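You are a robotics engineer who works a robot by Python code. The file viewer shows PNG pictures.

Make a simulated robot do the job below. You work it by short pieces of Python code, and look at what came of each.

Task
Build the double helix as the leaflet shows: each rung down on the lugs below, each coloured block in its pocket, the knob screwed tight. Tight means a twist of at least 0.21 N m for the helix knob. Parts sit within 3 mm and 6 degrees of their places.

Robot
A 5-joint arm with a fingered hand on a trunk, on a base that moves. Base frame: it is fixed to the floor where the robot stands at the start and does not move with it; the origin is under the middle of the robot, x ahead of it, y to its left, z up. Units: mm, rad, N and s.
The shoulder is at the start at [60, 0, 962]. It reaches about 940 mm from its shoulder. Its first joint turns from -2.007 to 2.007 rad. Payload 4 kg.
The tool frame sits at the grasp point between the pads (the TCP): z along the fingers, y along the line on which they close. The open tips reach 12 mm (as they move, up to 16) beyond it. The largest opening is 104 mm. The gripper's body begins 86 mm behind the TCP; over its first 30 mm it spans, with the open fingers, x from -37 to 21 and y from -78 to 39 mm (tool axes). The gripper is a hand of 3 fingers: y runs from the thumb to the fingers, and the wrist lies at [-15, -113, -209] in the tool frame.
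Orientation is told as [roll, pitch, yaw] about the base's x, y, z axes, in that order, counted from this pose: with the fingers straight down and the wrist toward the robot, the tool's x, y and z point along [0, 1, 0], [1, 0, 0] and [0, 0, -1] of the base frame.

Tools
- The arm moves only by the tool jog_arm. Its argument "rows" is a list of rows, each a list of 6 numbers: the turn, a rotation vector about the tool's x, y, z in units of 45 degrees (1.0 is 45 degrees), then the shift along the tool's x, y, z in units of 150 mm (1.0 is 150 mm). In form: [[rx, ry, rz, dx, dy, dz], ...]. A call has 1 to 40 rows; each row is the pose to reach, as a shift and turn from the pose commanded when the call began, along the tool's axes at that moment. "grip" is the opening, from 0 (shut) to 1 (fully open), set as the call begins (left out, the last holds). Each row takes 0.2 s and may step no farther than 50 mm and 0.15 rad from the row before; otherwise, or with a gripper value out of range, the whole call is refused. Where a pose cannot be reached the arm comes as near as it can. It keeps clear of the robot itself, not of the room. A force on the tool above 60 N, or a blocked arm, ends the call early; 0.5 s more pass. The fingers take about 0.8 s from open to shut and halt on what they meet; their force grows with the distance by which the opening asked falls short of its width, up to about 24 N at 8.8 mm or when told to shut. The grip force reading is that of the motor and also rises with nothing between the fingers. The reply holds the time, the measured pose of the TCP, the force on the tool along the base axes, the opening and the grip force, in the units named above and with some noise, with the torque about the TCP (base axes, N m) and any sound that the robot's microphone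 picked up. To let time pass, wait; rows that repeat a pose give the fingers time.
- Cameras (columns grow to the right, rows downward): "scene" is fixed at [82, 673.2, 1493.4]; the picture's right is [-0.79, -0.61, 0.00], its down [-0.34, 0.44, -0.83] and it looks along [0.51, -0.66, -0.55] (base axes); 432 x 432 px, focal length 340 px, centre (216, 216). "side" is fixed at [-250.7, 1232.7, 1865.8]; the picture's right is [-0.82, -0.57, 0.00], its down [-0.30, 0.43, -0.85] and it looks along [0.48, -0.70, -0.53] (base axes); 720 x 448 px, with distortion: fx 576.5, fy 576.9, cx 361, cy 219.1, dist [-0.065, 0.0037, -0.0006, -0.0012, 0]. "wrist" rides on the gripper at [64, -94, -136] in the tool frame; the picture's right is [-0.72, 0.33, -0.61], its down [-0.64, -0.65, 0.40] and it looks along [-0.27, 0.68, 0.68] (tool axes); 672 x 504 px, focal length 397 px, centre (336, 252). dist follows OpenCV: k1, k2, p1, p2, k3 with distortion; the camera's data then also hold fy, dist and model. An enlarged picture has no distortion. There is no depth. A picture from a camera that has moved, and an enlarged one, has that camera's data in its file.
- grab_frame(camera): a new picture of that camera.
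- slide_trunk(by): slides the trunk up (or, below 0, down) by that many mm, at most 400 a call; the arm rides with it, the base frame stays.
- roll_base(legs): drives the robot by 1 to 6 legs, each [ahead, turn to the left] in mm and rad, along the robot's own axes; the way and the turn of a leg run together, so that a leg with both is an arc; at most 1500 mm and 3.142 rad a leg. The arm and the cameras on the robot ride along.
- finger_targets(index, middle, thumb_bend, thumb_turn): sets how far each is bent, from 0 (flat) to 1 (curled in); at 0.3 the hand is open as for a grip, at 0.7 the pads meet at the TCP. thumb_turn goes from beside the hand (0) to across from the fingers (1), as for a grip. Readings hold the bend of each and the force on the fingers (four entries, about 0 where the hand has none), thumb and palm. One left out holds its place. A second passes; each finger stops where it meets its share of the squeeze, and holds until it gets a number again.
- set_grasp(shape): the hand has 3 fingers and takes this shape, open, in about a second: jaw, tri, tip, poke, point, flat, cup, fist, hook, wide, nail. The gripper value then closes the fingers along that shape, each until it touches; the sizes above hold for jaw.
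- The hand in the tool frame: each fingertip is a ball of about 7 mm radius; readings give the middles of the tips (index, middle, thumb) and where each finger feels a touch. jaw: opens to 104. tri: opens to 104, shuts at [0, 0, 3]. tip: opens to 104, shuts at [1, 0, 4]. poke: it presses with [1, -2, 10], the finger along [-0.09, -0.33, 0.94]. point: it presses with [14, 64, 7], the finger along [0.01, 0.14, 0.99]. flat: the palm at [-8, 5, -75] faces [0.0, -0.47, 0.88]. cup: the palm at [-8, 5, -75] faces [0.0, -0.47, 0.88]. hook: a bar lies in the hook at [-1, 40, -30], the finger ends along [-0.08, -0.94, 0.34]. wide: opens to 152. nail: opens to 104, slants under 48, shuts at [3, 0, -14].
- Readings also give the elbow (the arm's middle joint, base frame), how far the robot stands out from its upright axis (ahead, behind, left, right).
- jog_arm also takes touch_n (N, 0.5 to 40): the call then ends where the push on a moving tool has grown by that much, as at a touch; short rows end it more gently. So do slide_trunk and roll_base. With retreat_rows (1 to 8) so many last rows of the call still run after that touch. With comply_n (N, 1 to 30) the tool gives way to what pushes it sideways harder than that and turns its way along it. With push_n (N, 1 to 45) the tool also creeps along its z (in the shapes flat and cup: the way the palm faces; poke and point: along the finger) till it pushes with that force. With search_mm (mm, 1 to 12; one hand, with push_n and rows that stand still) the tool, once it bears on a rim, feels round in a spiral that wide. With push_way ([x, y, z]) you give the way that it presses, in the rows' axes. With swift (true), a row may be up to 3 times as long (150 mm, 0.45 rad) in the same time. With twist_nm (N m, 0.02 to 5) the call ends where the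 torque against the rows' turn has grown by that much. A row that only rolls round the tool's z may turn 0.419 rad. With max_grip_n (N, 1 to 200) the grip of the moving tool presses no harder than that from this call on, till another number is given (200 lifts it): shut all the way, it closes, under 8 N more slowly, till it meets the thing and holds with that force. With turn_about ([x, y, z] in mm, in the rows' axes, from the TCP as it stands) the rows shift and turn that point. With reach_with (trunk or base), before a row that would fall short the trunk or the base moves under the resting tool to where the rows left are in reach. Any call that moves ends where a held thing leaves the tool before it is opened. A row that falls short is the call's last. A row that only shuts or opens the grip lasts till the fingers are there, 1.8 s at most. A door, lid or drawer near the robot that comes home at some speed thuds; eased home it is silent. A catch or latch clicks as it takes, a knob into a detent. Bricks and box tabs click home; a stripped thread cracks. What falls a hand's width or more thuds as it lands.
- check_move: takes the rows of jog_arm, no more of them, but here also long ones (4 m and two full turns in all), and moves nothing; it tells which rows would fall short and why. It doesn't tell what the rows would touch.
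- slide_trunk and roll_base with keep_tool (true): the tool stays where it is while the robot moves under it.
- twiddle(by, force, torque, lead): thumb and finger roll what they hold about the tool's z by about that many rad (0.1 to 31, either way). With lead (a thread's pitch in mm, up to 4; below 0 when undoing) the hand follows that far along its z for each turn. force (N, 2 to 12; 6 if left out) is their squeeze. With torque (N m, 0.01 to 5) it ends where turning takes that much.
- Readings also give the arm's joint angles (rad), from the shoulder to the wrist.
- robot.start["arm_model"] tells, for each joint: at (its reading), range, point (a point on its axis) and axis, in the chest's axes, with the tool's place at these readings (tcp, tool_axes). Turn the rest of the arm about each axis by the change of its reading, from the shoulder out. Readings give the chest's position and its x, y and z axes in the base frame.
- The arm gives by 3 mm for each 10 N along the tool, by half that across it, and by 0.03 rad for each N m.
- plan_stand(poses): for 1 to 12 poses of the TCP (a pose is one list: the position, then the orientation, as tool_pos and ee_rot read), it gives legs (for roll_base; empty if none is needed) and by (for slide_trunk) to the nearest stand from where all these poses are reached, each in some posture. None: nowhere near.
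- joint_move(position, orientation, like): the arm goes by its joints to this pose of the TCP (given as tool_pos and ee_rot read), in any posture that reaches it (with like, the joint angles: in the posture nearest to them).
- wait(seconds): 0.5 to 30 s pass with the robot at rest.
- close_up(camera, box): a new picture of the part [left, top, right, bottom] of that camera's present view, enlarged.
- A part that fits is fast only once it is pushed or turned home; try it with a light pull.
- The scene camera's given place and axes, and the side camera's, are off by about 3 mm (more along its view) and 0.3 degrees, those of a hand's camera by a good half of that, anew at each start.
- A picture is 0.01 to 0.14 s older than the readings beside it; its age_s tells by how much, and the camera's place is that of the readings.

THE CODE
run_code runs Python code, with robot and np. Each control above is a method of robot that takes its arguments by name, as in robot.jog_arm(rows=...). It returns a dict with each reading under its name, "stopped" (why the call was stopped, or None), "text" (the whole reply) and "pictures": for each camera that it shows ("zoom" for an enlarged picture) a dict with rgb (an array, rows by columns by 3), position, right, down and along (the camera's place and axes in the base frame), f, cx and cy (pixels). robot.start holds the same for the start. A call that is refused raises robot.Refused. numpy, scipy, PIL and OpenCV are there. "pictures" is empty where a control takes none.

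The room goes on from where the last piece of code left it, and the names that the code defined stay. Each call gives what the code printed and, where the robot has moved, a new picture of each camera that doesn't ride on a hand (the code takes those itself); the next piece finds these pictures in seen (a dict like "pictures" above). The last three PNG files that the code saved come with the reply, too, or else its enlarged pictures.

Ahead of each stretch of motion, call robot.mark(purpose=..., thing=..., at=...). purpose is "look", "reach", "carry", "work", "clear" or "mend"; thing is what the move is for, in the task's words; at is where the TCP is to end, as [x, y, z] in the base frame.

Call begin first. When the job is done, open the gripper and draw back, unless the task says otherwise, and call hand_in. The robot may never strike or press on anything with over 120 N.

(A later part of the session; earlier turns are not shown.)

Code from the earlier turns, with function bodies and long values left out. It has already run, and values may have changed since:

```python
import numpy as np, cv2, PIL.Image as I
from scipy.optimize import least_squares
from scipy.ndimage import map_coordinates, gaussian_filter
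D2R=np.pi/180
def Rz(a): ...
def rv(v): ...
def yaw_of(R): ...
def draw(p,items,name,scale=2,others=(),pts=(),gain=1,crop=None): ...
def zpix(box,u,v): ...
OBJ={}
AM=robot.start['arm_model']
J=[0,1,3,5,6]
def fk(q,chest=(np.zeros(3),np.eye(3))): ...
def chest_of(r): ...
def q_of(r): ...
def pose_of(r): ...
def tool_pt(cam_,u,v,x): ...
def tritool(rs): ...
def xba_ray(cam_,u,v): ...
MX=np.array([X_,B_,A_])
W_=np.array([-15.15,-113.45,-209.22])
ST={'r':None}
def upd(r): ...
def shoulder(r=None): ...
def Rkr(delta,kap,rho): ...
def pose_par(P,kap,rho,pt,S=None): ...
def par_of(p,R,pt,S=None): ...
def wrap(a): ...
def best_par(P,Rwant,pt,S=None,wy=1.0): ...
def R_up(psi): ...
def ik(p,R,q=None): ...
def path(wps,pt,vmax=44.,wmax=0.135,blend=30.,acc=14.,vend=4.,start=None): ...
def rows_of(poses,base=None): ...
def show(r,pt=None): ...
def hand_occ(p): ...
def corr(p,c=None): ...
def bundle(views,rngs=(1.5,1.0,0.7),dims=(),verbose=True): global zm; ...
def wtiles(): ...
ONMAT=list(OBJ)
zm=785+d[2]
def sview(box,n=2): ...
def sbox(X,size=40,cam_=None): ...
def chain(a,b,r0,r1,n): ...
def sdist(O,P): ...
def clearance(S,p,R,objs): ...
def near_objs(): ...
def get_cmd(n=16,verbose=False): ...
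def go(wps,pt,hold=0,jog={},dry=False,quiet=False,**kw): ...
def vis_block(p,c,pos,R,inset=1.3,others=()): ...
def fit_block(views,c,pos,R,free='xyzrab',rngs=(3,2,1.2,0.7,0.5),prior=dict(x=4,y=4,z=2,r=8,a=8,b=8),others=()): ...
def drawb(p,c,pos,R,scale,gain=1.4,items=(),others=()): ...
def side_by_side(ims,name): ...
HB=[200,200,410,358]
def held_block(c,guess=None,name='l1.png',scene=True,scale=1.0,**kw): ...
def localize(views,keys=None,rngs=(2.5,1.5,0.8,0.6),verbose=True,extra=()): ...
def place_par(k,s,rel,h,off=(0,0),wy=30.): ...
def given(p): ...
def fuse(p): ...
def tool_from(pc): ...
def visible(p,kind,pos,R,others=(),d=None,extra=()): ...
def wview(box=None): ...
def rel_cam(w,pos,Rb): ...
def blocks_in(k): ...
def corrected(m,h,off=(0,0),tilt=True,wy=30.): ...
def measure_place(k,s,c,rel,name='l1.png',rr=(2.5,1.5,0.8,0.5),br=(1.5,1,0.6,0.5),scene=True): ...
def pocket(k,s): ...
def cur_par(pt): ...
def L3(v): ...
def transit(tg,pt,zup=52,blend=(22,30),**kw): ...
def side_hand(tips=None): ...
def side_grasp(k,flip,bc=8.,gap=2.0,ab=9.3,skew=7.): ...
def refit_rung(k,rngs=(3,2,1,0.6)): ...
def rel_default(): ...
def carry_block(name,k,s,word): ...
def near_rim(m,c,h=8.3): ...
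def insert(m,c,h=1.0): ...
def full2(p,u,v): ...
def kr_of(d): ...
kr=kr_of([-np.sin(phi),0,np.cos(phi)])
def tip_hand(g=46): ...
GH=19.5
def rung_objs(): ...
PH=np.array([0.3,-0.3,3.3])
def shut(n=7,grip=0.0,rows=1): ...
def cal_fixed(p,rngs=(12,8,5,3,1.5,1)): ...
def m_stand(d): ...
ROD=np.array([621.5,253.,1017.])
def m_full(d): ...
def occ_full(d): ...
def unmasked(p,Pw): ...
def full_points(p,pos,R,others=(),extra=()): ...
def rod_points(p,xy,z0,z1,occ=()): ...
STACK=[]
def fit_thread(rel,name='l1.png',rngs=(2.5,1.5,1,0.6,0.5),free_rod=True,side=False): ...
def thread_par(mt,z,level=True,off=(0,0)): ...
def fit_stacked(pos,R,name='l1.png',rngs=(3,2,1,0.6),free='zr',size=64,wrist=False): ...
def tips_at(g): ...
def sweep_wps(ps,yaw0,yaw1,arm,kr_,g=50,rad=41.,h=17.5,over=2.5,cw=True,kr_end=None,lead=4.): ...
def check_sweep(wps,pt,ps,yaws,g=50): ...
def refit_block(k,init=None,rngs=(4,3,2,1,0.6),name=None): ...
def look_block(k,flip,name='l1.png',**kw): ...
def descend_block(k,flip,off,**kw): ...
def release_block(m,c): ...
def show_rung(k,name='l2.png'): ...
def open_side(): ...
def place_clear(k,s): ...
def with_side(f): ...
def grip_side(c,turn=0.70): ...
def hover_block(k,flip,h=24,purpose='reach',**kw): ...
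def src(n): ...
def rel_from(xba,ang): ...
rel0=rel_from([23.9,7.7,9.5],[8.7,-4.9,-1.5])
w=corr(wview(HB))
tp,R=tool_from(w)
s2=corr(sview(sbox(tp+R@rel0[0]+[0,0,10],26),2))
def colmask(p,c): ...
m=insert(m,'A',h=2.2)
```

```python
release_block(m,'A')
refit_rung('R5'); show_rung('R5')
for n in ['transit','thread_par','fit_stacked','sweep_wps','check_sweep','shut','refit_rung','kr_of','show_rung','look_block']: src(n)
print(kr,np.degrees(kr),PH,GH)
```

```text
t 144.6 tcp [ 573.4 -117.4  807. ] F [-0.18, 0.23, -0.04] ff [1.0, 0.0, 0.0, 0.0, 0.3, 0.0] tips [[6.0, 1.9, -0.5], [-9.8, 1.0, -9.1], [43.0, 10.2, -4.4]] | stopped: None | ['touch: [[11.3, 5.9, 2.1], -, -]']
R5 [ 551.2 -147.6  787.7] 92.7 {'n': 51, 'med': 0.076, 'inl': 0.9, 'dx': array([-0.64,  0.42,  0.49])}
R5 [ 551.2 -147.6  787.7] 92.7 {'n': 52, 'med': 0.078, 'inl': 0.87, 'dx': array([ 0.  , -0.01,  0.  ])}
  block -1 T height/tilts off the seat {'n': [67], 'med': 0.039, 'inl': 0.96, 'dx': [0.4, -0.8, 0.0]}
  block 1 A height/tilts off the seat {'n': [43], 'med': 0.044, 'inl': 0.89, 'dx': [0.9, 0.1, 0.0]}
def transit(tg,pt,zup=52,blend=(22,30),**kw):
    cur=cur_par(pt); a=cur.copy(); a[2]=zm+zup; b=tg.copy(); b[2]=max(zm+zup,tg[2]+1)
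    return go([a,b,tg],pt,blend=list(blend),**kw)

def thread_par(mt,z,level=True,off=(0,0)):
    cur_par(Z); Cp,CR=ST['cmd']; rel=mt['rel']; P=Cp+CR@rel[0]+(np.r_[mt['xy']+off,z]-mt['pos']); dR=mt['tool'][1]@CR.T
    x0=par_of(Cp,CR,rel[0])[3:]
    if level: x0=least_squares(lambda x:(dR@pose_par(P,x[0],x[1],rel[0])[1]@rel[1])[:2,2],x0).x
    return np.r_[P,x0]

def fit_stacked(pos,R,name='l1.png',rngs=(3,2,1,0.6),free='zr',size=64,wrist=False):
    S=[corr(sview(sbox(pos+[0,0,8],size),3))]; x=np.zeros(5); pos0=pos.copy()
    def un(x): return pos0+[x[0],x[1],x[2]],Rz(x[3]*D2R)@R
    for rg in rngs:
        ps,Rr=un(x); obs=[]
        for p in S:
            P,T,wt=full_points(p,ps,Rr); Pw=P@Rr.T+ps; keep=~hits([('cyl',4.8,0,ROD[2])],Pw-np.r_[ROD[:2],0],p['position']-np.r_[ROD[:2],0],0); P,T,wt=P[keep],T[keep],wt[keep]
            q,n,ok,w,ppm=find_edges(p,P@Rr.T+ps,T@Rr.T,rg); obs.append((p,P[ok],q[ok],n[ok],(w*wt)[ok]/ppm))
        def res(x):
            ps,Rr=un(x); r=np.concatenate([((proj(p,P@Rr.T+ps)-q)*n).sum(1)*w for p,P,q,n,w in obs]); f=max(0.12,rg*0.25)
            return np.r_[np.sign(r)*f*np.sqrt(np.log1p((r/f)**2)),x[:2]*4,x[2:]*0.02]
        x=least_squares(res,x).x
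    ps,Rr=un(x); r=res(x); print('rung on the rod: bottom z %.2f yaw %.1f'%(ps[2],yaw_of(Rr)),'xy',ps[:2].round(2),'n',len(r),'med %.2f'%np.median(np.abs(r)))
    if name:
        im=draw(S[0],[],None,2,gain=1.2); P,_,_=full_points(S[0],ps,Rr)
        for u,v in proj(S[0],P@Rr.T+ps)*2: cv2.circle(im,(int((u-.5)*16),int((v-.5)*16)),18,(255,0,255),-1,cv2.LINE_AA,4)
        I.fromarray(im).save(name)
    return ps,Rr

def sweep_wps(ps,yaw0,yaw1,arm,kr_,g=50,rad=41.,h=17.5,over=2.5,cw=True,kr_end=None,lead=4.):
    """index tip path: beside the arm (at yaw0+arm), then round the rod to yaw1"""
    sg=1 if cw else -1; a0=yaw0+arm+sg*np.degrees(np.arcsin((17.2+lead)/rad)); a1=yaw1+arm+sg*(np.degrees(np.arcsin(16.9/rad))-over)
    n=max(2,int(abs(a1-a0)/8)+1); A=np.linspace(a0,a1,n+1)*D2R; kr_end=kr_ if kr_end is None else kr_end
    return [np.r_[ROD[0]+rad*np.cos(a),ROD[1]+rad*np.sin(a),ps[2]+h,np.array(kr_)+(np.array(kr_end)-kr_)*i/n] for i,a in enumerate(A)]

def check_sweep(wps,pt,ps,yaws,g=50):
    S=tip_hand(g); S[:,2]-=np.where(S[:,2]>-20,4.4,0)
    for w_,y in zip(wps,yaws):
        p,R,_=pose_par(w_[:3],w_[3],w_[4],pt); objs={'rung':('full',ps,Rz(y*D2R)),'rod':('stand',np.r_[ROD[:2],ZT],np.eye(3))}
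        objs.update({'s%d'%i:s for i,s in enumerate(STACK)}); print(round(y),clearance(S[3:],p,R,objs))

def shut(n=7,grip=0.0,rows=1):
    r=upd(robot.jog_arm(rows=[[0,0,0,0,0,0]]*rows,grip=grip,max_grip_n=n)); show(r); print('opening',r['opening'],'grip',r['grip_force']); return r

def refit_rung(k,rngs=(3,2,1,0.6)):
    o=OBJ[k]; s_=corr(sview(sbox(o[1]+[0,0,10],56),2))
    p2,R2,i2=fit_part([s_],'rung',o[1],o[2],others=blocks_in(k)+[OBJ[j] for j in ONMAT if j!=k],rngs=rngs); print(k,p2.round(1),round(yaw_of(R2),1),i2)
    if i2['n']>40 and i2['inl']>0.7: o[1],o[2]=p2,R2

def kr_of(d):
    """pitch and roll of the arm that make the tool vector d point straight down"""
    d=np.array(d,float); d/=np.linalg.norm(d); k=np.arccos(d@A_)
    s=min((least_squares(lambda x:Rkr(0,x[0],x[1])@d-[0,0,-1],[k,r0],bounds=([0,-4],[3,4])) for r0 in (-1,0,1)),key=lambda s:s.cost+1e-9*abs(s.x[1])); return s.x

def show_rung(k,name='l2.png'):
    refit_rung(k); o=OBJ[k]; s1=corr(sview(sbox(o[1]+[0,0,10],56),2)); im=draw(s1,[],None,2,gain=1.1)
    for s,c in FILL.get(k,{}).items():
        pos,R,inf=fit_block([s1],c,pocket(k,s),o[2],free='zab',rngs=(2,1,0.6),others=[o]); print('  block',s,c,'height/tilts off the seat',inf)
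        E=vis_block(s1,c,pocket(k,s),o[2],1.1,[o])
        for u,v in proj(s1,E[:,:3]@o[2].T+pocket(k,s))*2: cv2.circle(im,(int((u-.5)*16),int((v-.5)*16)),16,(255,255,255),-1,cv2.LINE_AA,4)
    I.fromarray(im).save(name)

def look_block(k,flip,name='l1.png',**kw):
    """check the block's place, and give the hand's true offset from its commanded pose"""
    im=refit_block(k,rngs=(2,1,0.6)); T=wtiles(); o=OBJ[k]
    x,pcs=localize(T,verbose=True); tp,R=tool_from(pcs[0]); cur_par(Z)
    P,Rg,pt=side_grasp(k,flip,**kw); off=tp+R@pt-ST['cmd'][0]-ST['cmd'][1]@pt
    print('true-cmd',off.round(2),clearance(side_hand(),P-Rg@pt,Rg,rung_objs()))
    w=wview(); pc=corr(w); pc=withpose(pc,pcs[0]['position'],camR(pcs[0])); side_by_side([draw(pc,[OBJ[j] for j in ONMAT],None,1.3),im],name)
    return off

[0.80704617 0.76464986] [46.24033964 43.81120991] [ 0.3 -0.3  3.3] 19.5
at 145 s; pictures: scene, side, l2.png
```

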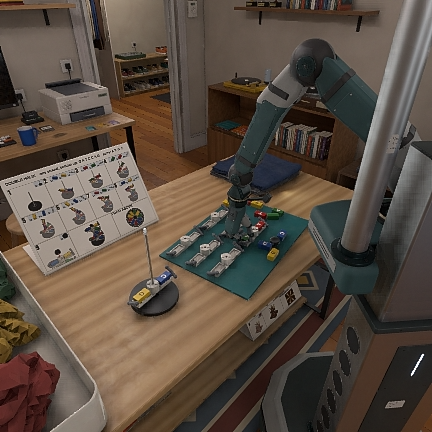

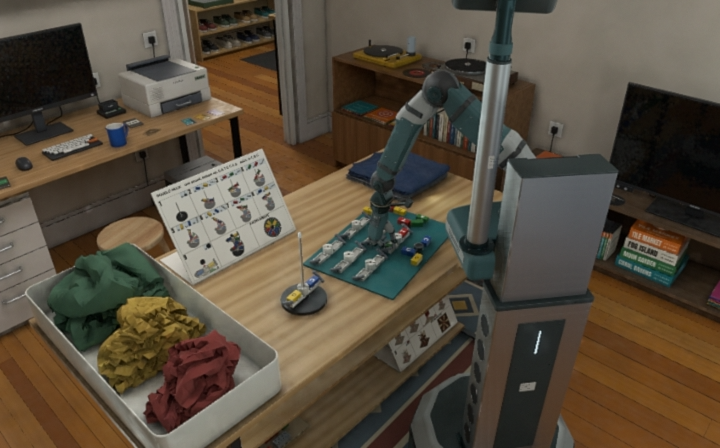

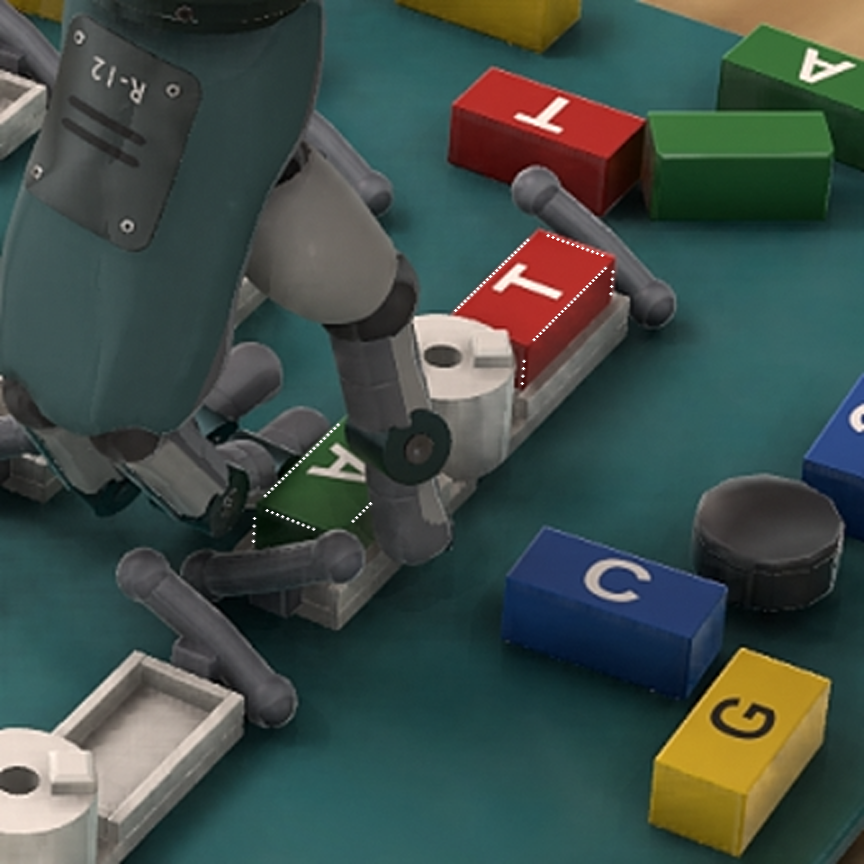

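```python
print(ST['r']['text'])
side_by_side([draw(corr(wview(HB)),[],None,1)],'l1.png')
```

```text
t: 144.6
tool_pos: [573.4, -117.4, 807.0]
ee_rot: [-0.104, 0.625, 1.395]
ft_force: [-1.0, -0.6, 0.8]
mean force: [-0.18, 0.23, -0.04]
wrist_torque: [-0.01, 0.06, 0.02]
opening: 23.5
grip_force: 0.6
shape: fingers
bend: [0.73, 0.76, 0.78, 0.68]
finger forces: [1.0, 0.0, 0.0, 0.0, 0.3, 0.0]
fingertips: [[6.0, 1.2, -1.5], [-9.8, -4.7, -7.9], [43.0, 5.5, -9.7]]
touch: [[11.3, 5.9, 2.1], -, -]
joint angles: [-0.949, 0.794, 0.0, 1.976, 0.0, 0.288, -1.342]
elbow: [409.2, -107.5, 1360.1]
trunk travel left (down, up): [-659.0, 331.0]
robot x, y, heading: [107.4, -94.8, -0.837]
stands out: [366.0, 287.0, 410.0, 326.0]
chest position: [101.8, -89.6, 1147.0]
chest axes: [[0.6696, -0.7427, 0.0027], [0.7427, 0.6696, 0.0002], [-0.0019, 0.0018, 1.0]]
at 145 s; pictures: l1.png
```

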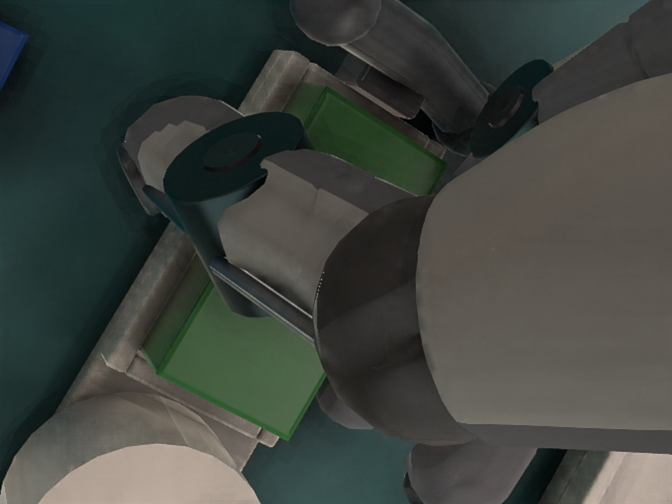

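```python
def hub_plan(k,kr_=None,verbose=True):
    kr_=kr if kr_ is None else kr_; o=OBJ[k]; P=o[1]+[0,0,GH]
    p,R,dl=pose_par(P,kr_[0],kr_[1],PH); zt=807+27.9*len(STACK)+3.3+GH
    p2,R2,dl2=pose_par(np.r_[ROD[:2],zt],kr_[0],kr_[1],PH)
    S=tip_hand(47); S[:,2]-=np.where(S[:,2]>-20,4.4,0)
    ya=np.degrees(np.arctan2(R[1,1],R[0,1]))
    if verbose: print(k,'closing line azimuth %.1f (rung %.1f) lands at %.1f'%(ya,yaw_of(o[2]),yaw_of(o[2])+np.degrees(dl2-dl)),clearance(S,p,R,rung_objs()))
    return P,p,R
for k in ['R5','R6','R7','R2','R3','R4']: hub_plan(k)
print(cur_par(PH), np.degrees(cur_par(PH)[3:]))
```

```text
R5 closing line azimuth -40.7 (rung 92.7) lands at 135.2 {'R5b1': (4.2, 18), 'R5b-1': (5.4, 1), 'R5': (5.4, 18)}
R6 closing line azimuth -39.4 (rung 92.7) lands at 133.8 {'R6': (5.7, 18), 'R5': (19.1, 26), 'R5b1': (23.3, 25)}
R7 closing line azimuth -37.9 (rung 92.7) lands at 132.4 {'R7': (6.0, 18), 'R6': (25.1, 26), 'G3': (63.2, 47)}
R2 closing line azimuth -16.9 (rung 92.7) lands at 111.4 {'R2': (6.7, 18), 'R3': (27.5, 3), 'R5': (54.0, 60)}
R3 closing line azimuth -19.1 (rung 92.7) lands at 113.6 {'R3': (6.7, 18), 'R2': (14.5, 25), 'R4': (28.4, 2)}
R4 closing line azimuth -20.7 (rung 92.7) lands at 115.2 {'R4': (6.7, 18), 'R3': (15.0, 25), 'R7': (52.8, 60)}
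[ 5.71302756e+02 -1.18766261e+02  8.02675046e+02  8.44364153e-02
 -1.34299681e+00] [  4.83785024 -76.94804938]
at 145 s; pictures: scene, side
```

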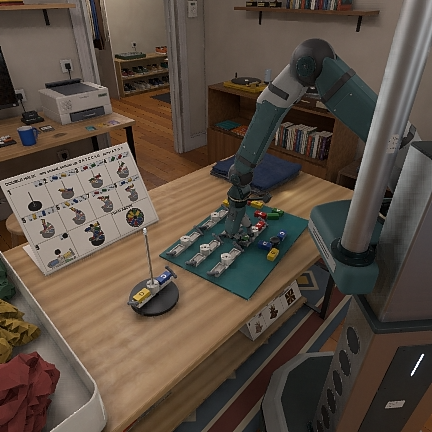

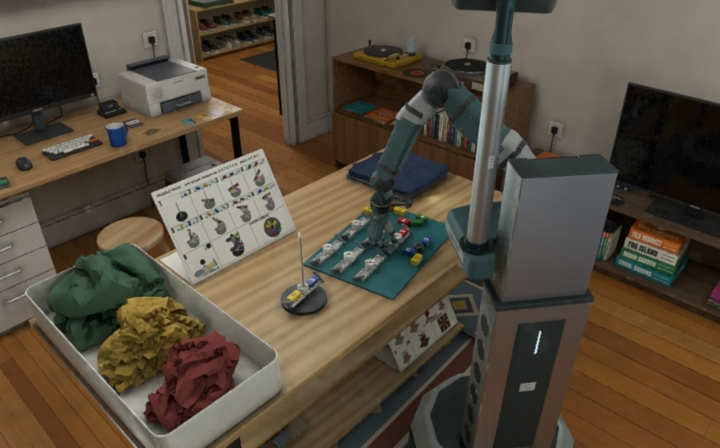

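```python
def to_rung(k,h=74):
    cur=cur_par(PH); a=cur.copy(); a[2]+=34; o=OBJ[k]
    b=np.r_[o[1][:2],zm+h,kr]; a2=cur*0.8+b*0.2; a2[2]=zm+h-6
    r=go([a,a2,b],PH,blend=[10,25],vmax=40,acc=9)
    return r
robot.mark(purpose='reach',thing='second rung',at=L3(hub_plan('R5',verbose=False)[1]))
r=to_rung('R5')
show_rung('R5')
```

```text
Traceback (most recent call last):
  File "code95", line 7, in <module>
    r=to_rung('R5')
  File "code95", line 4, in to_rung
    r=go([a,a2,b],PH,blend=[10,25],vmax=40,acc=9)
  File "code29", line 9, in go
    if e>3 or (q<lim[:,0]+0.01).any() or (q>lim[:,1]-0.01).any(): raise Exception('out of reach %s %s %s'%(p,q,e))
                                                                  ^^^^^^^^^^^^^^^^^^^^^^^^^^^^^^^^^^^^^^^^^^^^^^^^
Exception: out of reach [ 550.43120279 -148.91369293  864.33777482] [-0.71621901  0.64680261  2.55841526 -0.86101843  0.74471152] 0.07942795508539179
at 145 s; pictures: none, as the robot has not moved
```

```python
def wdist(w_,pt):
    p,R,_=pose_par(np.array(w_[:3]),w_[3],w_[4],pt); return float(np.linalg.norm(p+R@W_-shoulder()))
o=OBJ['R5']
for dx in (0,10,20,40):
    print(dx,[round(wdist(np.r_[o[1][:2]+[dx,0],zm+h,kr],PH)) for h in (19.5,40,60,74,100,140,200,260)])
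print([round(wdist(np.r_[ROD[:2],z,kr],PH)) for z in (850,950,1050)])
```

```text
0 [297, 286, 276, 270, 261, 251, 248, 259]
10 [305, 294, 285, 280, 270, 261, 258, 268]
20 [313, 303, 294, 289, 280, 271, 268, 278]
40 [331, 321, 313, 307, 299, 291, 288, 297]
[470, 455, 461]
at 145 s; pictures: none, as the robot has not moved
```

```python
def qof(w_,pt):
    p,R,_=pose_par(np.array(w_[:3]),w_[3],w_[4],pt); q,e=ik(p,R,np.array([-0.7,0.7,2.3,-0.8,0.7])); return q
print(np.array(AM['range'])[J])
for dx in (0,10,20,40):
    print(dx,[round(qof(np.r_[o[1][:2]+[dx,0],zm+h,kr],PH)[2],3) for h in (19.5,40,60,74,100,140,200,260)])
```

```text
[[-1.95477  1.95477]
 [-0.31416  2.70526]
 [ 0.03491  2.56563]
 [-2.00713  2.00713]
 [-3.00197  3.00197]]
0 [np.float64(2.48), np.float64(2.514), np.float64(2.544), np.float64(2.562), np.float64(2.592), np.float64(2.622), np.float64(2.632), np.float64(2.598)]
10 [np.float64(2.453), np.float64(2.487), np.float64(2.516), np.float64(2.534), np.float64(2.562), np.float64(2.592), np.float64(2.601), np.float64(2.568)]
20 [np.float64(2.426), np.float64(2.459), np.float64(2.487), np.float64(2.505), np.float64(2.532), np.float64(2.561), np.float64(2.57), np.float64(2.538)]
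40 [np.float64(2.37), np.float64(2.401), np.float64(2.428), np.float64(2.445), np.float64(2.472), np.float64(2.499), np.float64(2.507), np.float64(2.477)]
at 145 s; pictures: none, as the robot has not moved
```

```python
def to_rung(k,h=74,dx=0):
    cur=cur_par(PH); a=cur.copy(); a[2]+=34; o=OBJ[k]
    b=np.r_[o[1][:2]+[dx,0],zm+h,kr]; a2=cur*0.8+b*0.2; a2[2]=zm+h-6
    r=go([a,a2,b],PH,blend=[10,25],vmax=40,acc=9)
    return r
r=to_rung('R5',dx=16)
show_rung('R5')
```

```text
t 149.8 tcp [ 566.1 -149.2  864.6] F [0.7, 0.0, 0.1] pt [ 567.1 -147.5  861.9] ff [0.0, 0.1, 0.0, 0.0, 0.1, 0.1] tips [[5.5, -0.5, -2.1], [-9.8, 1.0, -9.1], [48.8, 11.2, -6.4]] | stopped: None | ["joints allow a turn about the tool's z of: [0.0, 0.0]"]
   off aim [-0.08  0.05  0.22] meas-cmd [0.18 0.1  0.37] joints [-0.4 -3.1 -1.   7.3  1.1] last dq [  4.  16.  10. -46.  58.]
R5 [ 551.3 -147.4  787.7] 92.5 {'n': 82, 'med': 0.065, 'inl': 0.89, 'dx': array([ 0.11,  0.17, -0.21])}
  block -1 T height/tilts off the seat {'n': [69], 'med': 0.044, 'inl': 0.9, 'dx': [0.5, -0.9, 0.2]}
  block 1 A height/tilts off the seat {'n': [78], 'med': 0.101, 'inl': 0.88, 'dx': [0.9, -1.9, -0.8]}
at 150 s; pictures: scene, side, l2.png
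```

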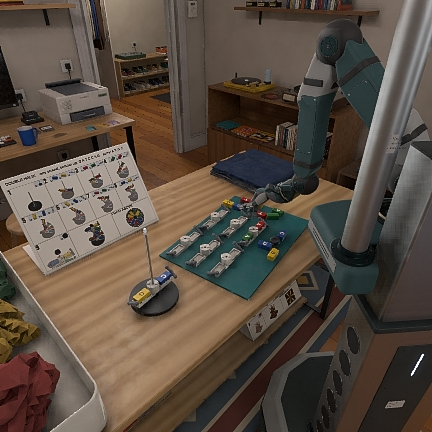

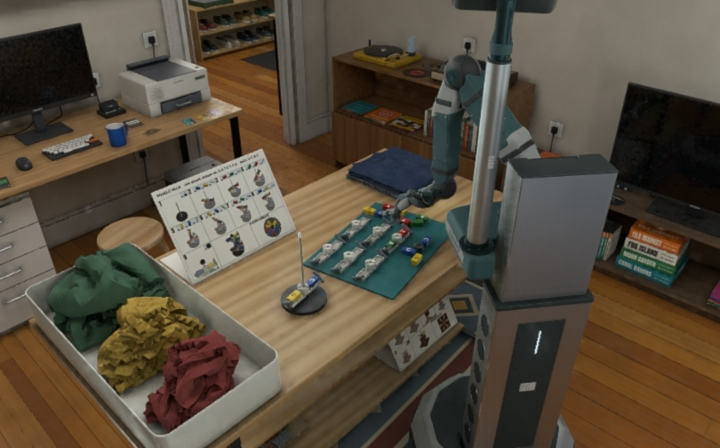

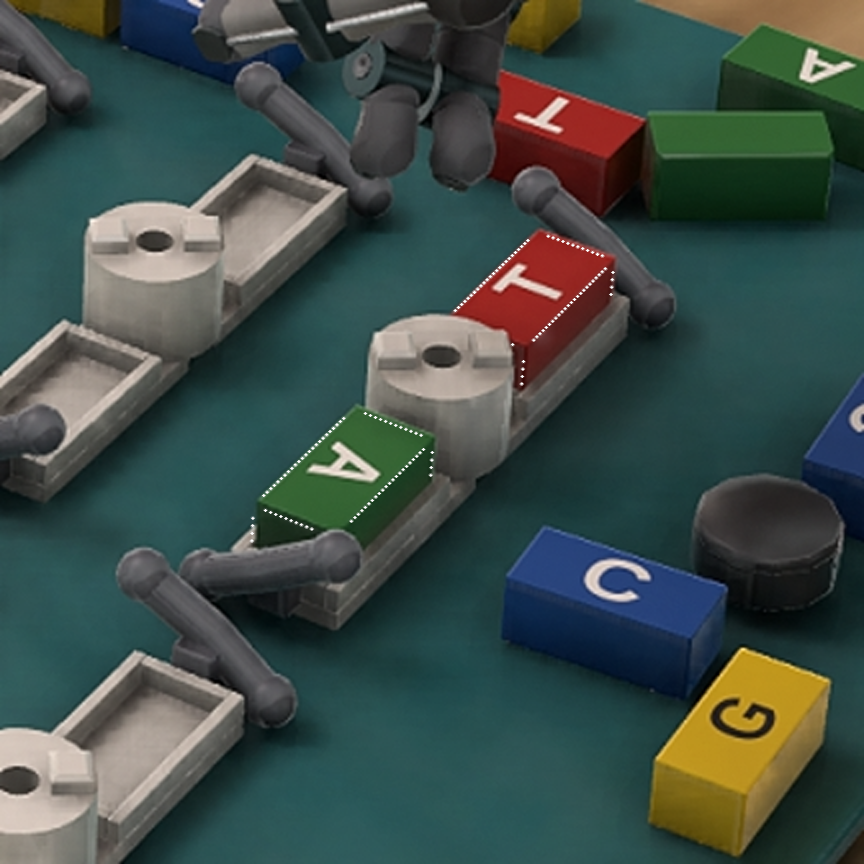

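```python
def down_to_hub(k):
    r=upd(robot.set_grasp(shape='tip')); show(r)
    P=OBJ[k][1]+[0,0,GH]
    r=go([np.r_[P+[0,0,30],kr],np.r_[P,kr]],PH,blend=8,vmax=12,jog=dict(grip=0.45,touch_n=2.5))
    return r
r=down_to_hub('R5')
w=corr(wview([110,240,400,458])); s_=corr(sview(sbox(OBJ['R5'][1]+[0,0,15],40),2))
side_by_side([draw(w,[OBJ['R5']],None,1),draw(s_,[OBJ['R5']],None,504/432)],'l1.png')
```

```text
t 150.7 tcp [ 565.7 -148.6  862.9] F [0.6, 0.8, 1.0] ff [0.1, 0.0, 0.1, 0.0, 0.1, 0.0] tips [[-0.9, 57.3, 3.2], [-8.8, -3.9, -47.8], [1.0, -56.4, 2.7]] | stopped: None | []
t 153.8 tcp [ 549.8 -149.   811.2] F [0.3, 0.9, 0.0] pt [ 550.8 -147.4  808.5] ff [0.0, 0.1, 0.0, 0.0, 0.0, 0.0] tips [[-0.2, 31.0, 4.1], [-8.8, -3.9, -47.8], [-0.4, -32.1, 2.6]] | stopped: None | ["joints allow a turn about the tool's z of: [0.0, 0.0]"]
   off aim [-0.49  0.07  1.32] meas-cmd [-0.48  0.16  1.37] joints [-0.5 -5.7  3.5  3.1 -0.5] last dq [ -0.  68. -30. -38.   0.]
at 154 s; pictures: scene, side, l1.png
```

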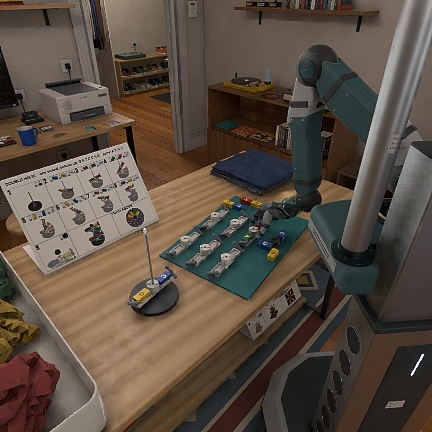

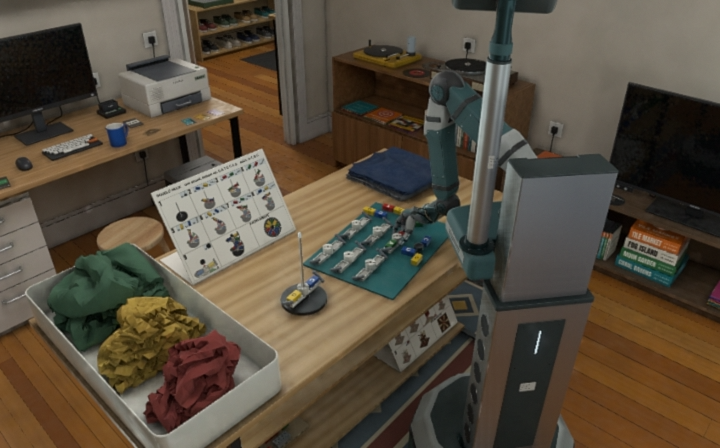

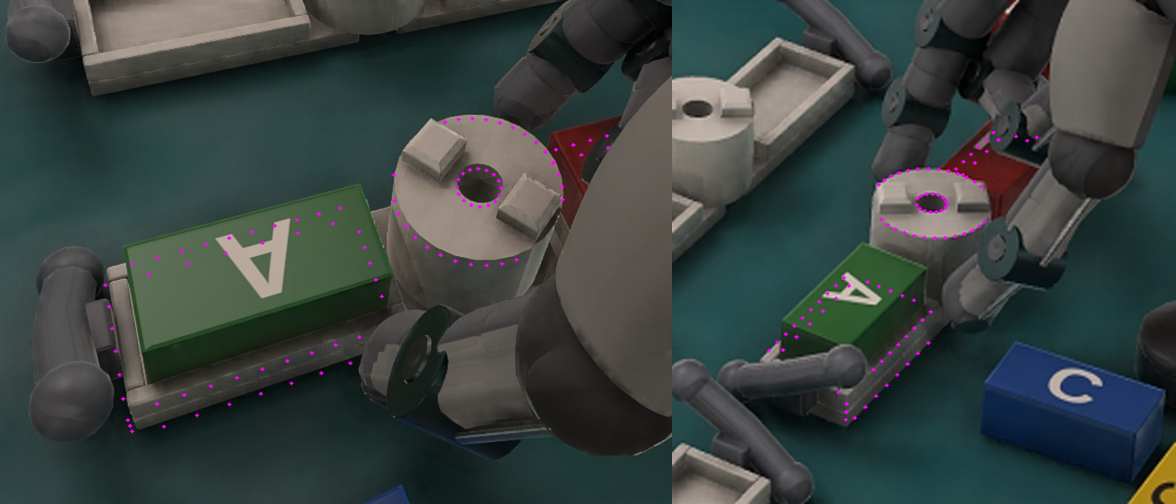

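```python
r=shut(7)
print(r['text'])
refit_rung('R5')
w=corr(wview([110,240,400,458])); s_=corr(sview(sbox(OBJ['R5'][1]+[0,0,15],40),2))
side_by_side([draw(w,[OBJ['R5']],None,1),draw(s_,[OBJ['R5']],None,504/432)],'l1.png')
```

```text
t 155.2 tcp [ 549.  -151.3  810.9] F [0.05, -0.03, 0.09] ff [5.6, 0.0, 0.0, 0.0, 5.3, 0.1] tips [[0.1, 19.7, 3.7], [-8.9, -3.7, -48.9], [0.4, -22.6, 3.1]] | stopped: None | ['touch: [[0.0, 14.3, 3.2], -, [2.1, -16.7, 3.6]]', "joints allow a turn about the tool's z of: [0.0, 0.0]"]
opening 27.8 grip 6.8
t: 155.2
tool_pos: [549.0, -151.3, 810.9]
ee_rot: [0.522, -0.001, -0.707]
ft_force: [0.0, 0.2, -1.0]
mean force: [0.05, -0.03, 0.09]
wrist_torque: [0.01, -0.02, 0.03]
opening: 27.8
grip_force: 6.8
shape: tip
bend: [0.6, 0.94, 0.59, 1.0]
finger forces: [5.6, 0.0, 0.0, 0.0, 5.3, 0.1]
fingertips: [[0.1, 19.7, 3.7], [-8.9, -3.7, -48.9], [0.4, -22.6, 3.1]]
touch: [[0.0, 14.3, 3.2], -, [2.1, -16.7, 3.6]]
joint angles: [-0.714, 0.864, 0.0, 2.485, 0.0, -1.012, 0.763]
elbow: [422.6, -169.8, 1337.6]
joints allow a turn about the tool's z of: [0.0, 0.0]
trunk travel left (down, up): [-659.0, 331.0]
robot x, y, heading: [107.3, -94.8, -0.837]
stands out: [391.0, 287.0, 326.0, 326.0]
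chest position: [101.8, -89.8, 1147.0]
chest axes: [[0.6696, -0.7427, 0.0025], [0.7427, 0.6696, 0.0002], [-0.0019, 0.0017, 1.0]]
R5 [ 550.4 -147.1  787.7] 91.4 {'n': 57, 'med': 0.059, 'inl': 0.84, 'dx': array([-0.94,  0.36, -1.13])}
at 155 s; pictures: scene, side, l1.png
```

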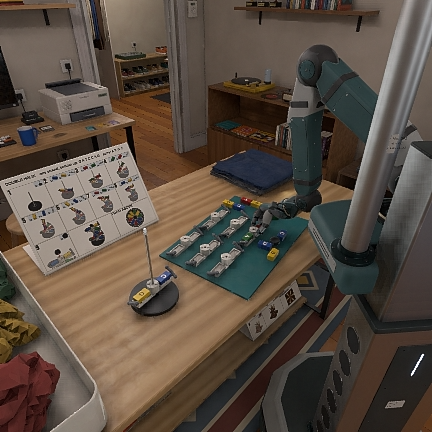

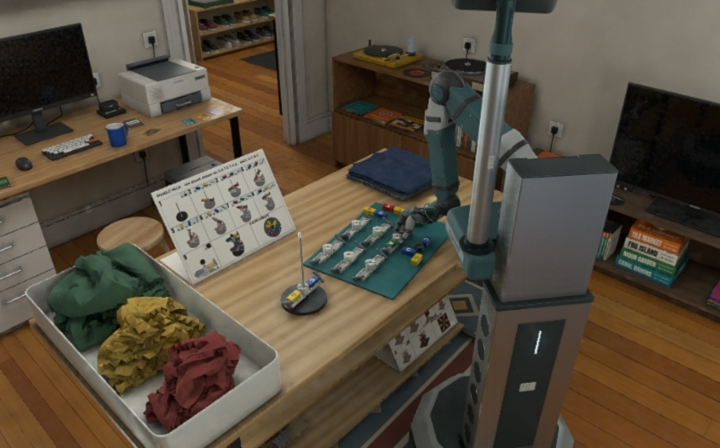

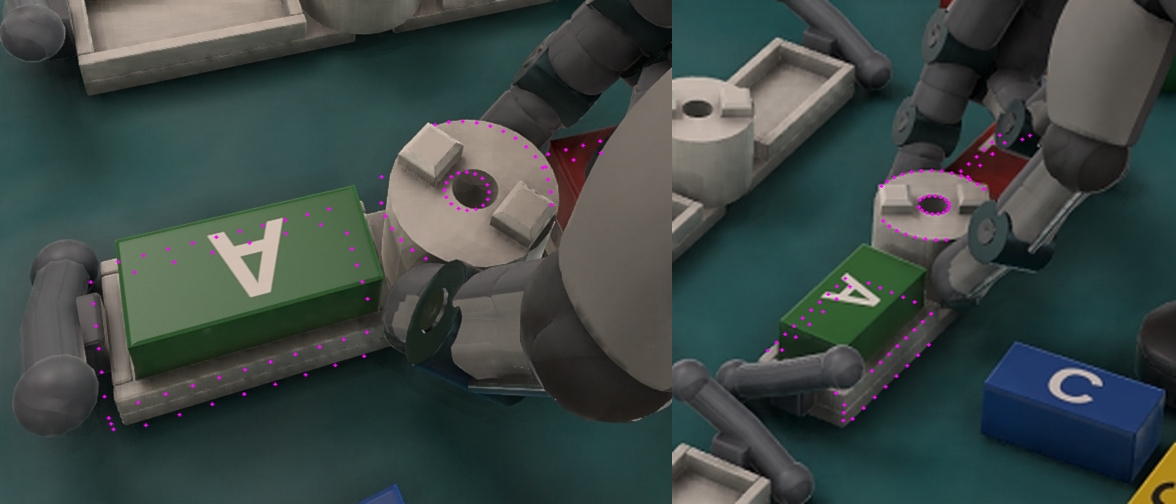

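```python
def carry_rung(k,word,out=(40,10)):
    o=OBJ[k]; p,R=pose_of(ST['r']); C=cur_par(PH); Cp,CR=ST['cmd']
    rel=(CR.T@(o[1]-Cp),CR.T@o[2]); print('in hand',rel[0].round(1))
    if k in ONMAT: ONMAT.remove(k)
    end=np.r_[ROD[:2],ROD[2]+GH+11,kr]
    a=C.copy(); a[2]+=20; b=C+[out[0],out[1],95,0,0]; b[3:]=kr
    c=np.r_[ROD[0]-3,max(b[1]+40,ROD[1]-130),end[2]+14,kr]; d=end+[0,0,12,0,0]
    robot.mark(purpose='carry',thing=word,at=L3(pose_par(np.r_[ROD[:2],807+27.9*len(STACK)+GH],kr[0],kr[1],PH)[0]))
    r=go([a,b,c,d,end],PH,blend=[10,50,60,12],vmax=34,acc=7,vend=2.5)
    return fit_thread(rel)
mt=carry_rung('R5','second rung')
```

```text
in hand [-9.3 -1.4 20.3]
t 160.6 tcp [ 623.8  249.1 1049.9] F [-0.3, -0.1, -1.6] pt [ 623.4  251.  1047.2] ff [6.0, 0.1, 0.0, 0.0, 5.8, 0.0] tips [[0.4, 18.5, 3.8], [-7.9, -3.1, -57.6], [0.4, -22.6, 3.1]] | stopped: None | ['touch: [[-1.2, 15.6, 4.3], -, [1.4, -17.0, 4.2]]', "joints allow a turn about the tool's z of: [0.0, 0.0]"]
   off aim [ 1.46 -1.26  0.34] meas-cmd [ 0.88 -1.14  0.23] joints [ 2.6 -0.5 -0.1  0.4 -1.4] last dq [ -7.  27.  -6. -22.   0.]
hole bottom - rod top [-0.54 -0.74  9.86] lean x -0.18 y 0.42 yaw 131.1 rod [622.64 251.79] cam shift [-0.6  -0.72  0.15] in hand [-9.4 -0.7 21.9]
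   fits [(119, 0.09), (32, 0.05), (150, 0.07), (134, 0.06)] rod [(32, 0.01), (32, -0.02), (16, 0.01), (9, -0.0)]
at 161 s; pictures: scene, side, l1.png
```

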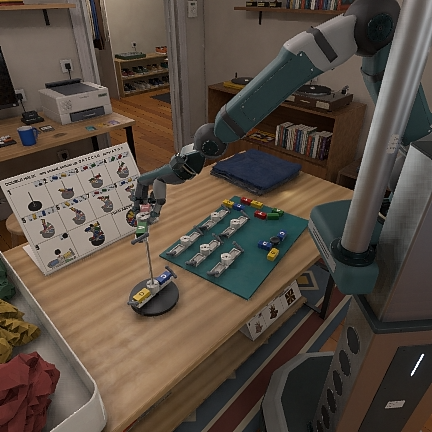

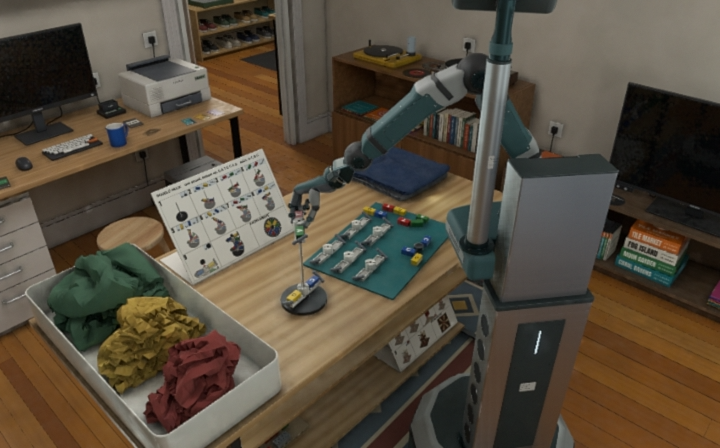

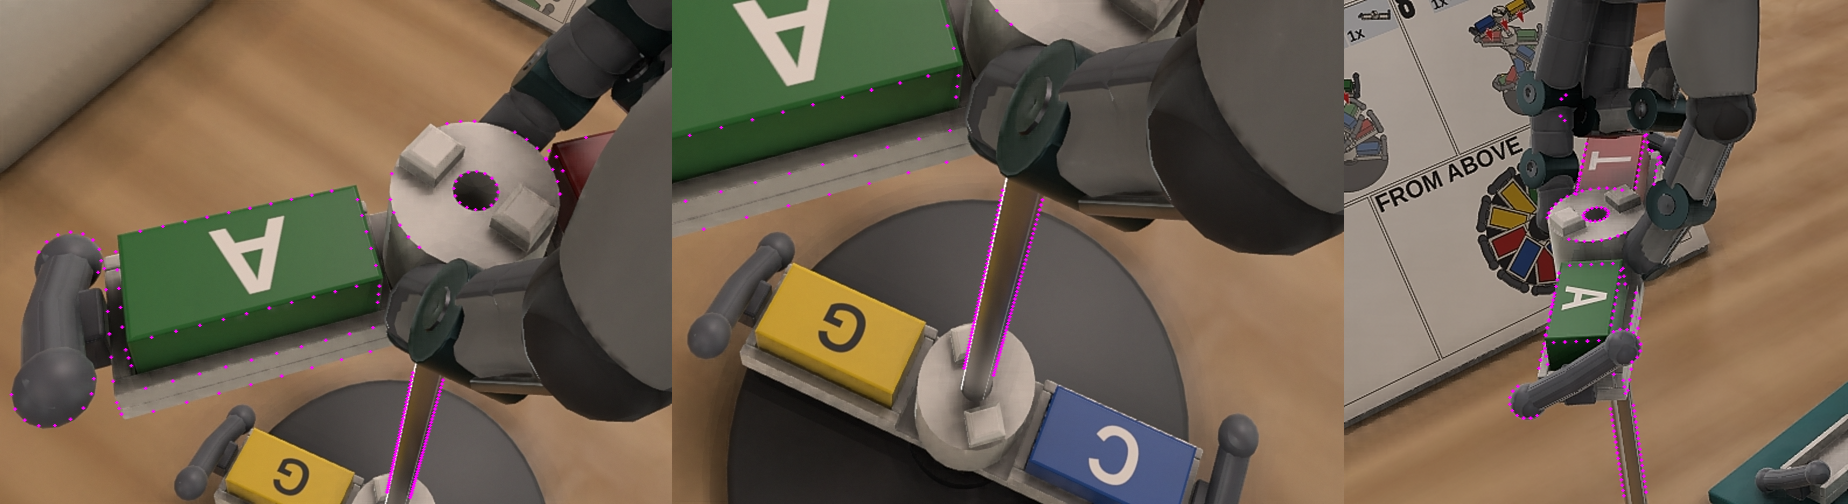

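```python
t_=thread_par(mt,ROD[2]+2.5); via=t_.copy(); via[2]+=2.5
r=go([via,t_],mt['rel'][0],blend=1.5,vmax=4,vend=1.5,jog=dict(touch_n=2.5))
mt=fit_thread(mt['rel'])
```

```text
t 161.6 tcp [ 624.   249.7 1041.2] F [0.1, 0.3, -0.3] pt [ 623.1  252.6 1017.6] ff [5.9, 0.0, 0.1, 0.1, 5.8, 0.0] tips [[0.4, 18.5, 3.8], [-7.9, -3.1, -57.6], [0.4, -22.6, 3.1]] | stopped: None | ['touch: [[-1.0, 15.8, 4.1], -, [0.5, -16.9, 3.8]]', "joints allow a turn about the tool's z of: [0.0, 0.0]"]
   off aim [ 0.42 -1.15 -1.09] meas-cmd [ 0.4  -1.19 -1.11] joints [ 2.   1.6 -0.8  2.9  0.4] last dq [  0.  10.   3. -13.   6.]
hole bottom - rod top [0.12 0.17 2.06] lean x 0.16 y -0.01 yaw 130.6 rod [622.18 252.17] cam shift [-0.84 -0.95 -0.21] in hand [-9.4 -0.7 21.9]
   fits [(118, 0.09), (32, 0.05), (151, 0.08), (142, 0.06)] rod [(28, 0.18), (28, -0.04), (19, 0.02), (7, -0.03)]
at 162 s; pictures: scene, side, l1.png
```

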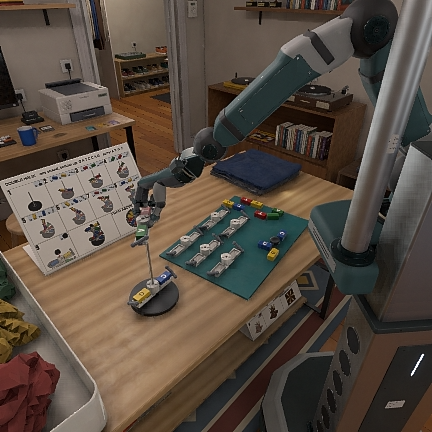

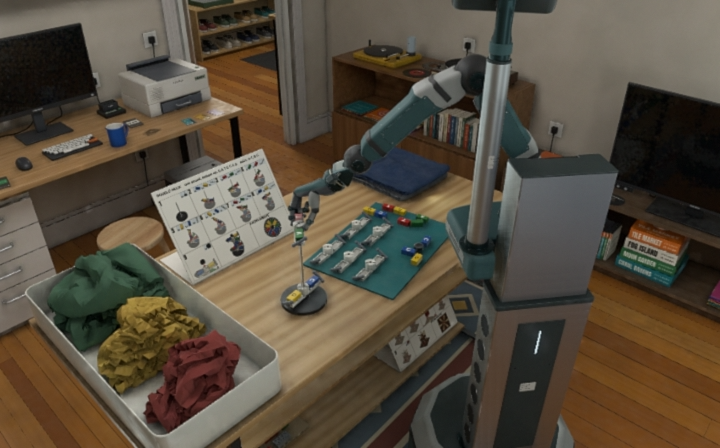

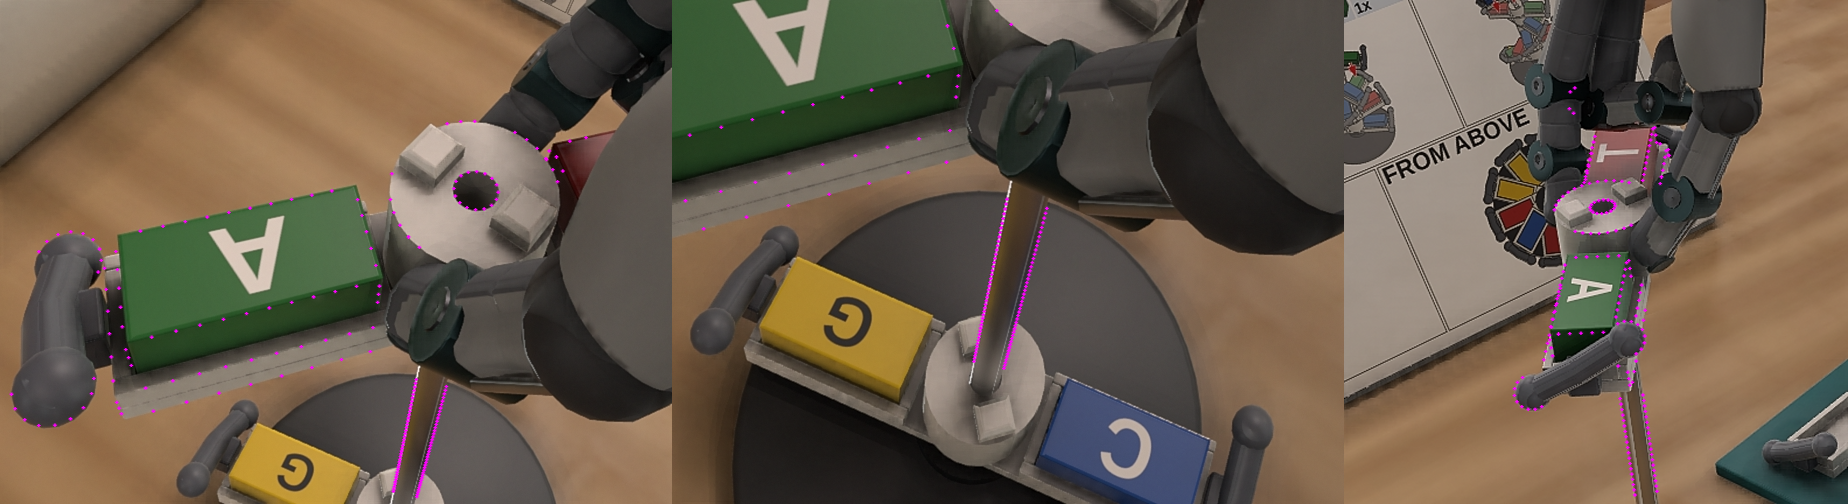

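```python
def thread_on(mt,depth=40):
    a=thread_par(mt,ROD[2]+0.3,level=False); b=thread_par(mt,ROD[2]-depth,level=False)
    r=go([a,b],mt['rel'][0],blend=0.8,vmax=5,vend=1.5,acc=2,jog=dict(touch_n=2.5))
    return fit_thread(mt['rel']) if r['stopped'] else fit_on(mt,r)
def fit_on(mt,r):
    return fit_thread(mt['rel'])
mt=thread_on(mt)
```

```text
t 163.6 tcp [ 623.5  250.9 1021.6] F [0.3, 0.2, -0.6] pt [622.6 253.8 997.9] ff [6.0, 0.0, 0.0, 0.0, 5.9, 0.1] tips [[0.4, 18.5, 3.8], [-7.9, -3.1, -57.6], [0.4, -22.6, 3.1]] | stopped: stopped in row 8: the force on the tool changed by as much as was asked; the commanded pose now lies on the row's line, as far along as the tool got | ['touch: [[-0.9, 14.6, 3.9], -, [1.4, -15.6, 4.3]]', "joints allow a turn about the tool's z of: [0.0, 0.0]", "stopped in row 8: the force on the tool changed by as much as was asked; the commanded pose now lies on the row's line, as far along as the tool got"]
   off aim [ 0.04  0.13 21.35] meas-cmd [0.11 0.2  1.76] joints [ 0.1 -2.6 -4.5 10.9 -0.9] last dq [ -0.  10.   1. -11.   0.]
hole bottom - rod top [ -0.63   0.3  -19.21] lean x -0.05 y 0.03 yaw 130.4 rod [622.44 252.  ] cam shift [-0.97 -1.24  0.08] in hand [-9.7 -0.7 21.9]
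   fits [(117, 0.11), (32, 0.07), (145, 0.08), (140, 0.07)] rod [(19, -0.02), (19, -0.01), (18, 0.02), (3, -0.02)]
at 164 s; pictures: scene, side, l1.png
```

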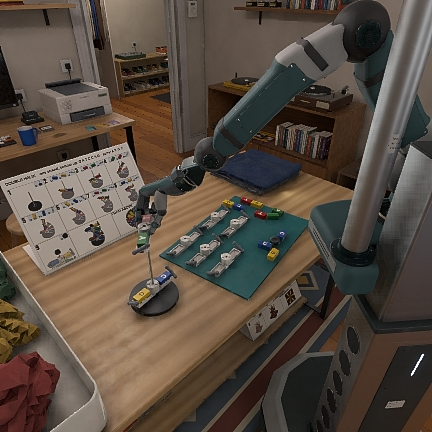

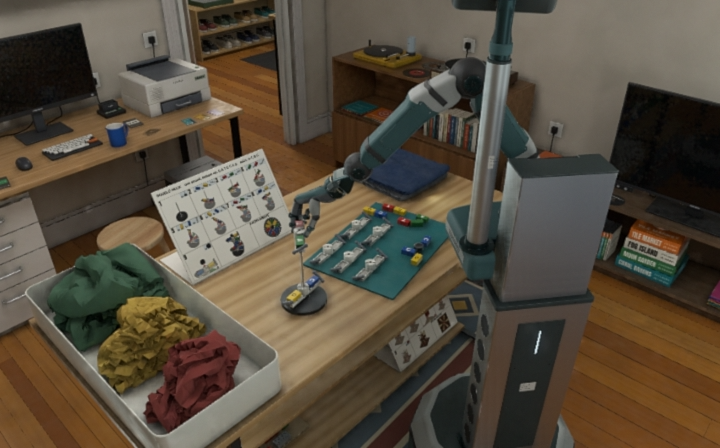

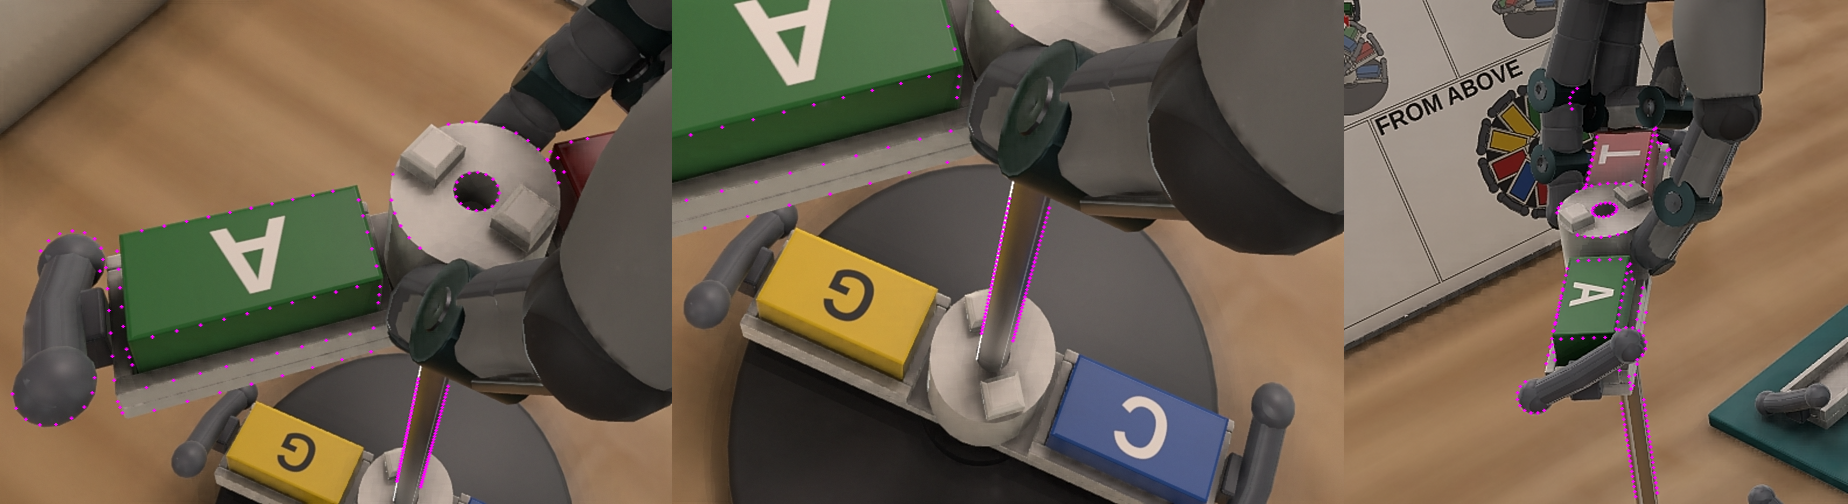

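```python
def slide_down(mt,z):
    b=thread_par(mt,z,level=False); a=b.copy(); a[2]+=10
    r=go([a,b],mt['rel'][0],blend=2,vmax=12,vend=1.5,acc=2.5,jog=dict(touch_n=5,comply_n=1.5))
    p,R=pose_of(ST['r']); pos=p+R@mt['rel'][0]; pos[:2]=ROD[:2]
    return fit_stacked(pos,Rz(yaw_of(R@mt['rel'][1])*D2R))
ps,Rr=slide_down(mt,835.5)
```

```text
t 170.7 tcp [623.7 251.  858.5] F [-1.2, -0.2, -1.1] pt [622.8 253.7 834.7] ff [5.7, 0.0, 0.1, 0.0, 6.1, 0.0] tips [[0.4, 18.5, 3.8], [-7.9, -3.1, -57.6], [-0.9, -21.7, 3.1]] | stopped: None | ['touch: [[-1.3, 15.4, 3.8], -, [0.5, -15.7, 4.0]]', "joints allow a turn about the tool's z of: [0.0, 0.0]"]
   off aim [-0.35  0.64  0.31] meas-cmd [ 0.26  0.43 -0.36] joints [-0.1  1.2 -3.9  5.9  1. ] last dq [-0. 14. -5. -9.  0.]
rung on the rod: bottom z 835.10 yaw 129.2 xy [622.06 252.34] n 133 med 0.15
at 171 s; pictures: scene, side, l1.png
```

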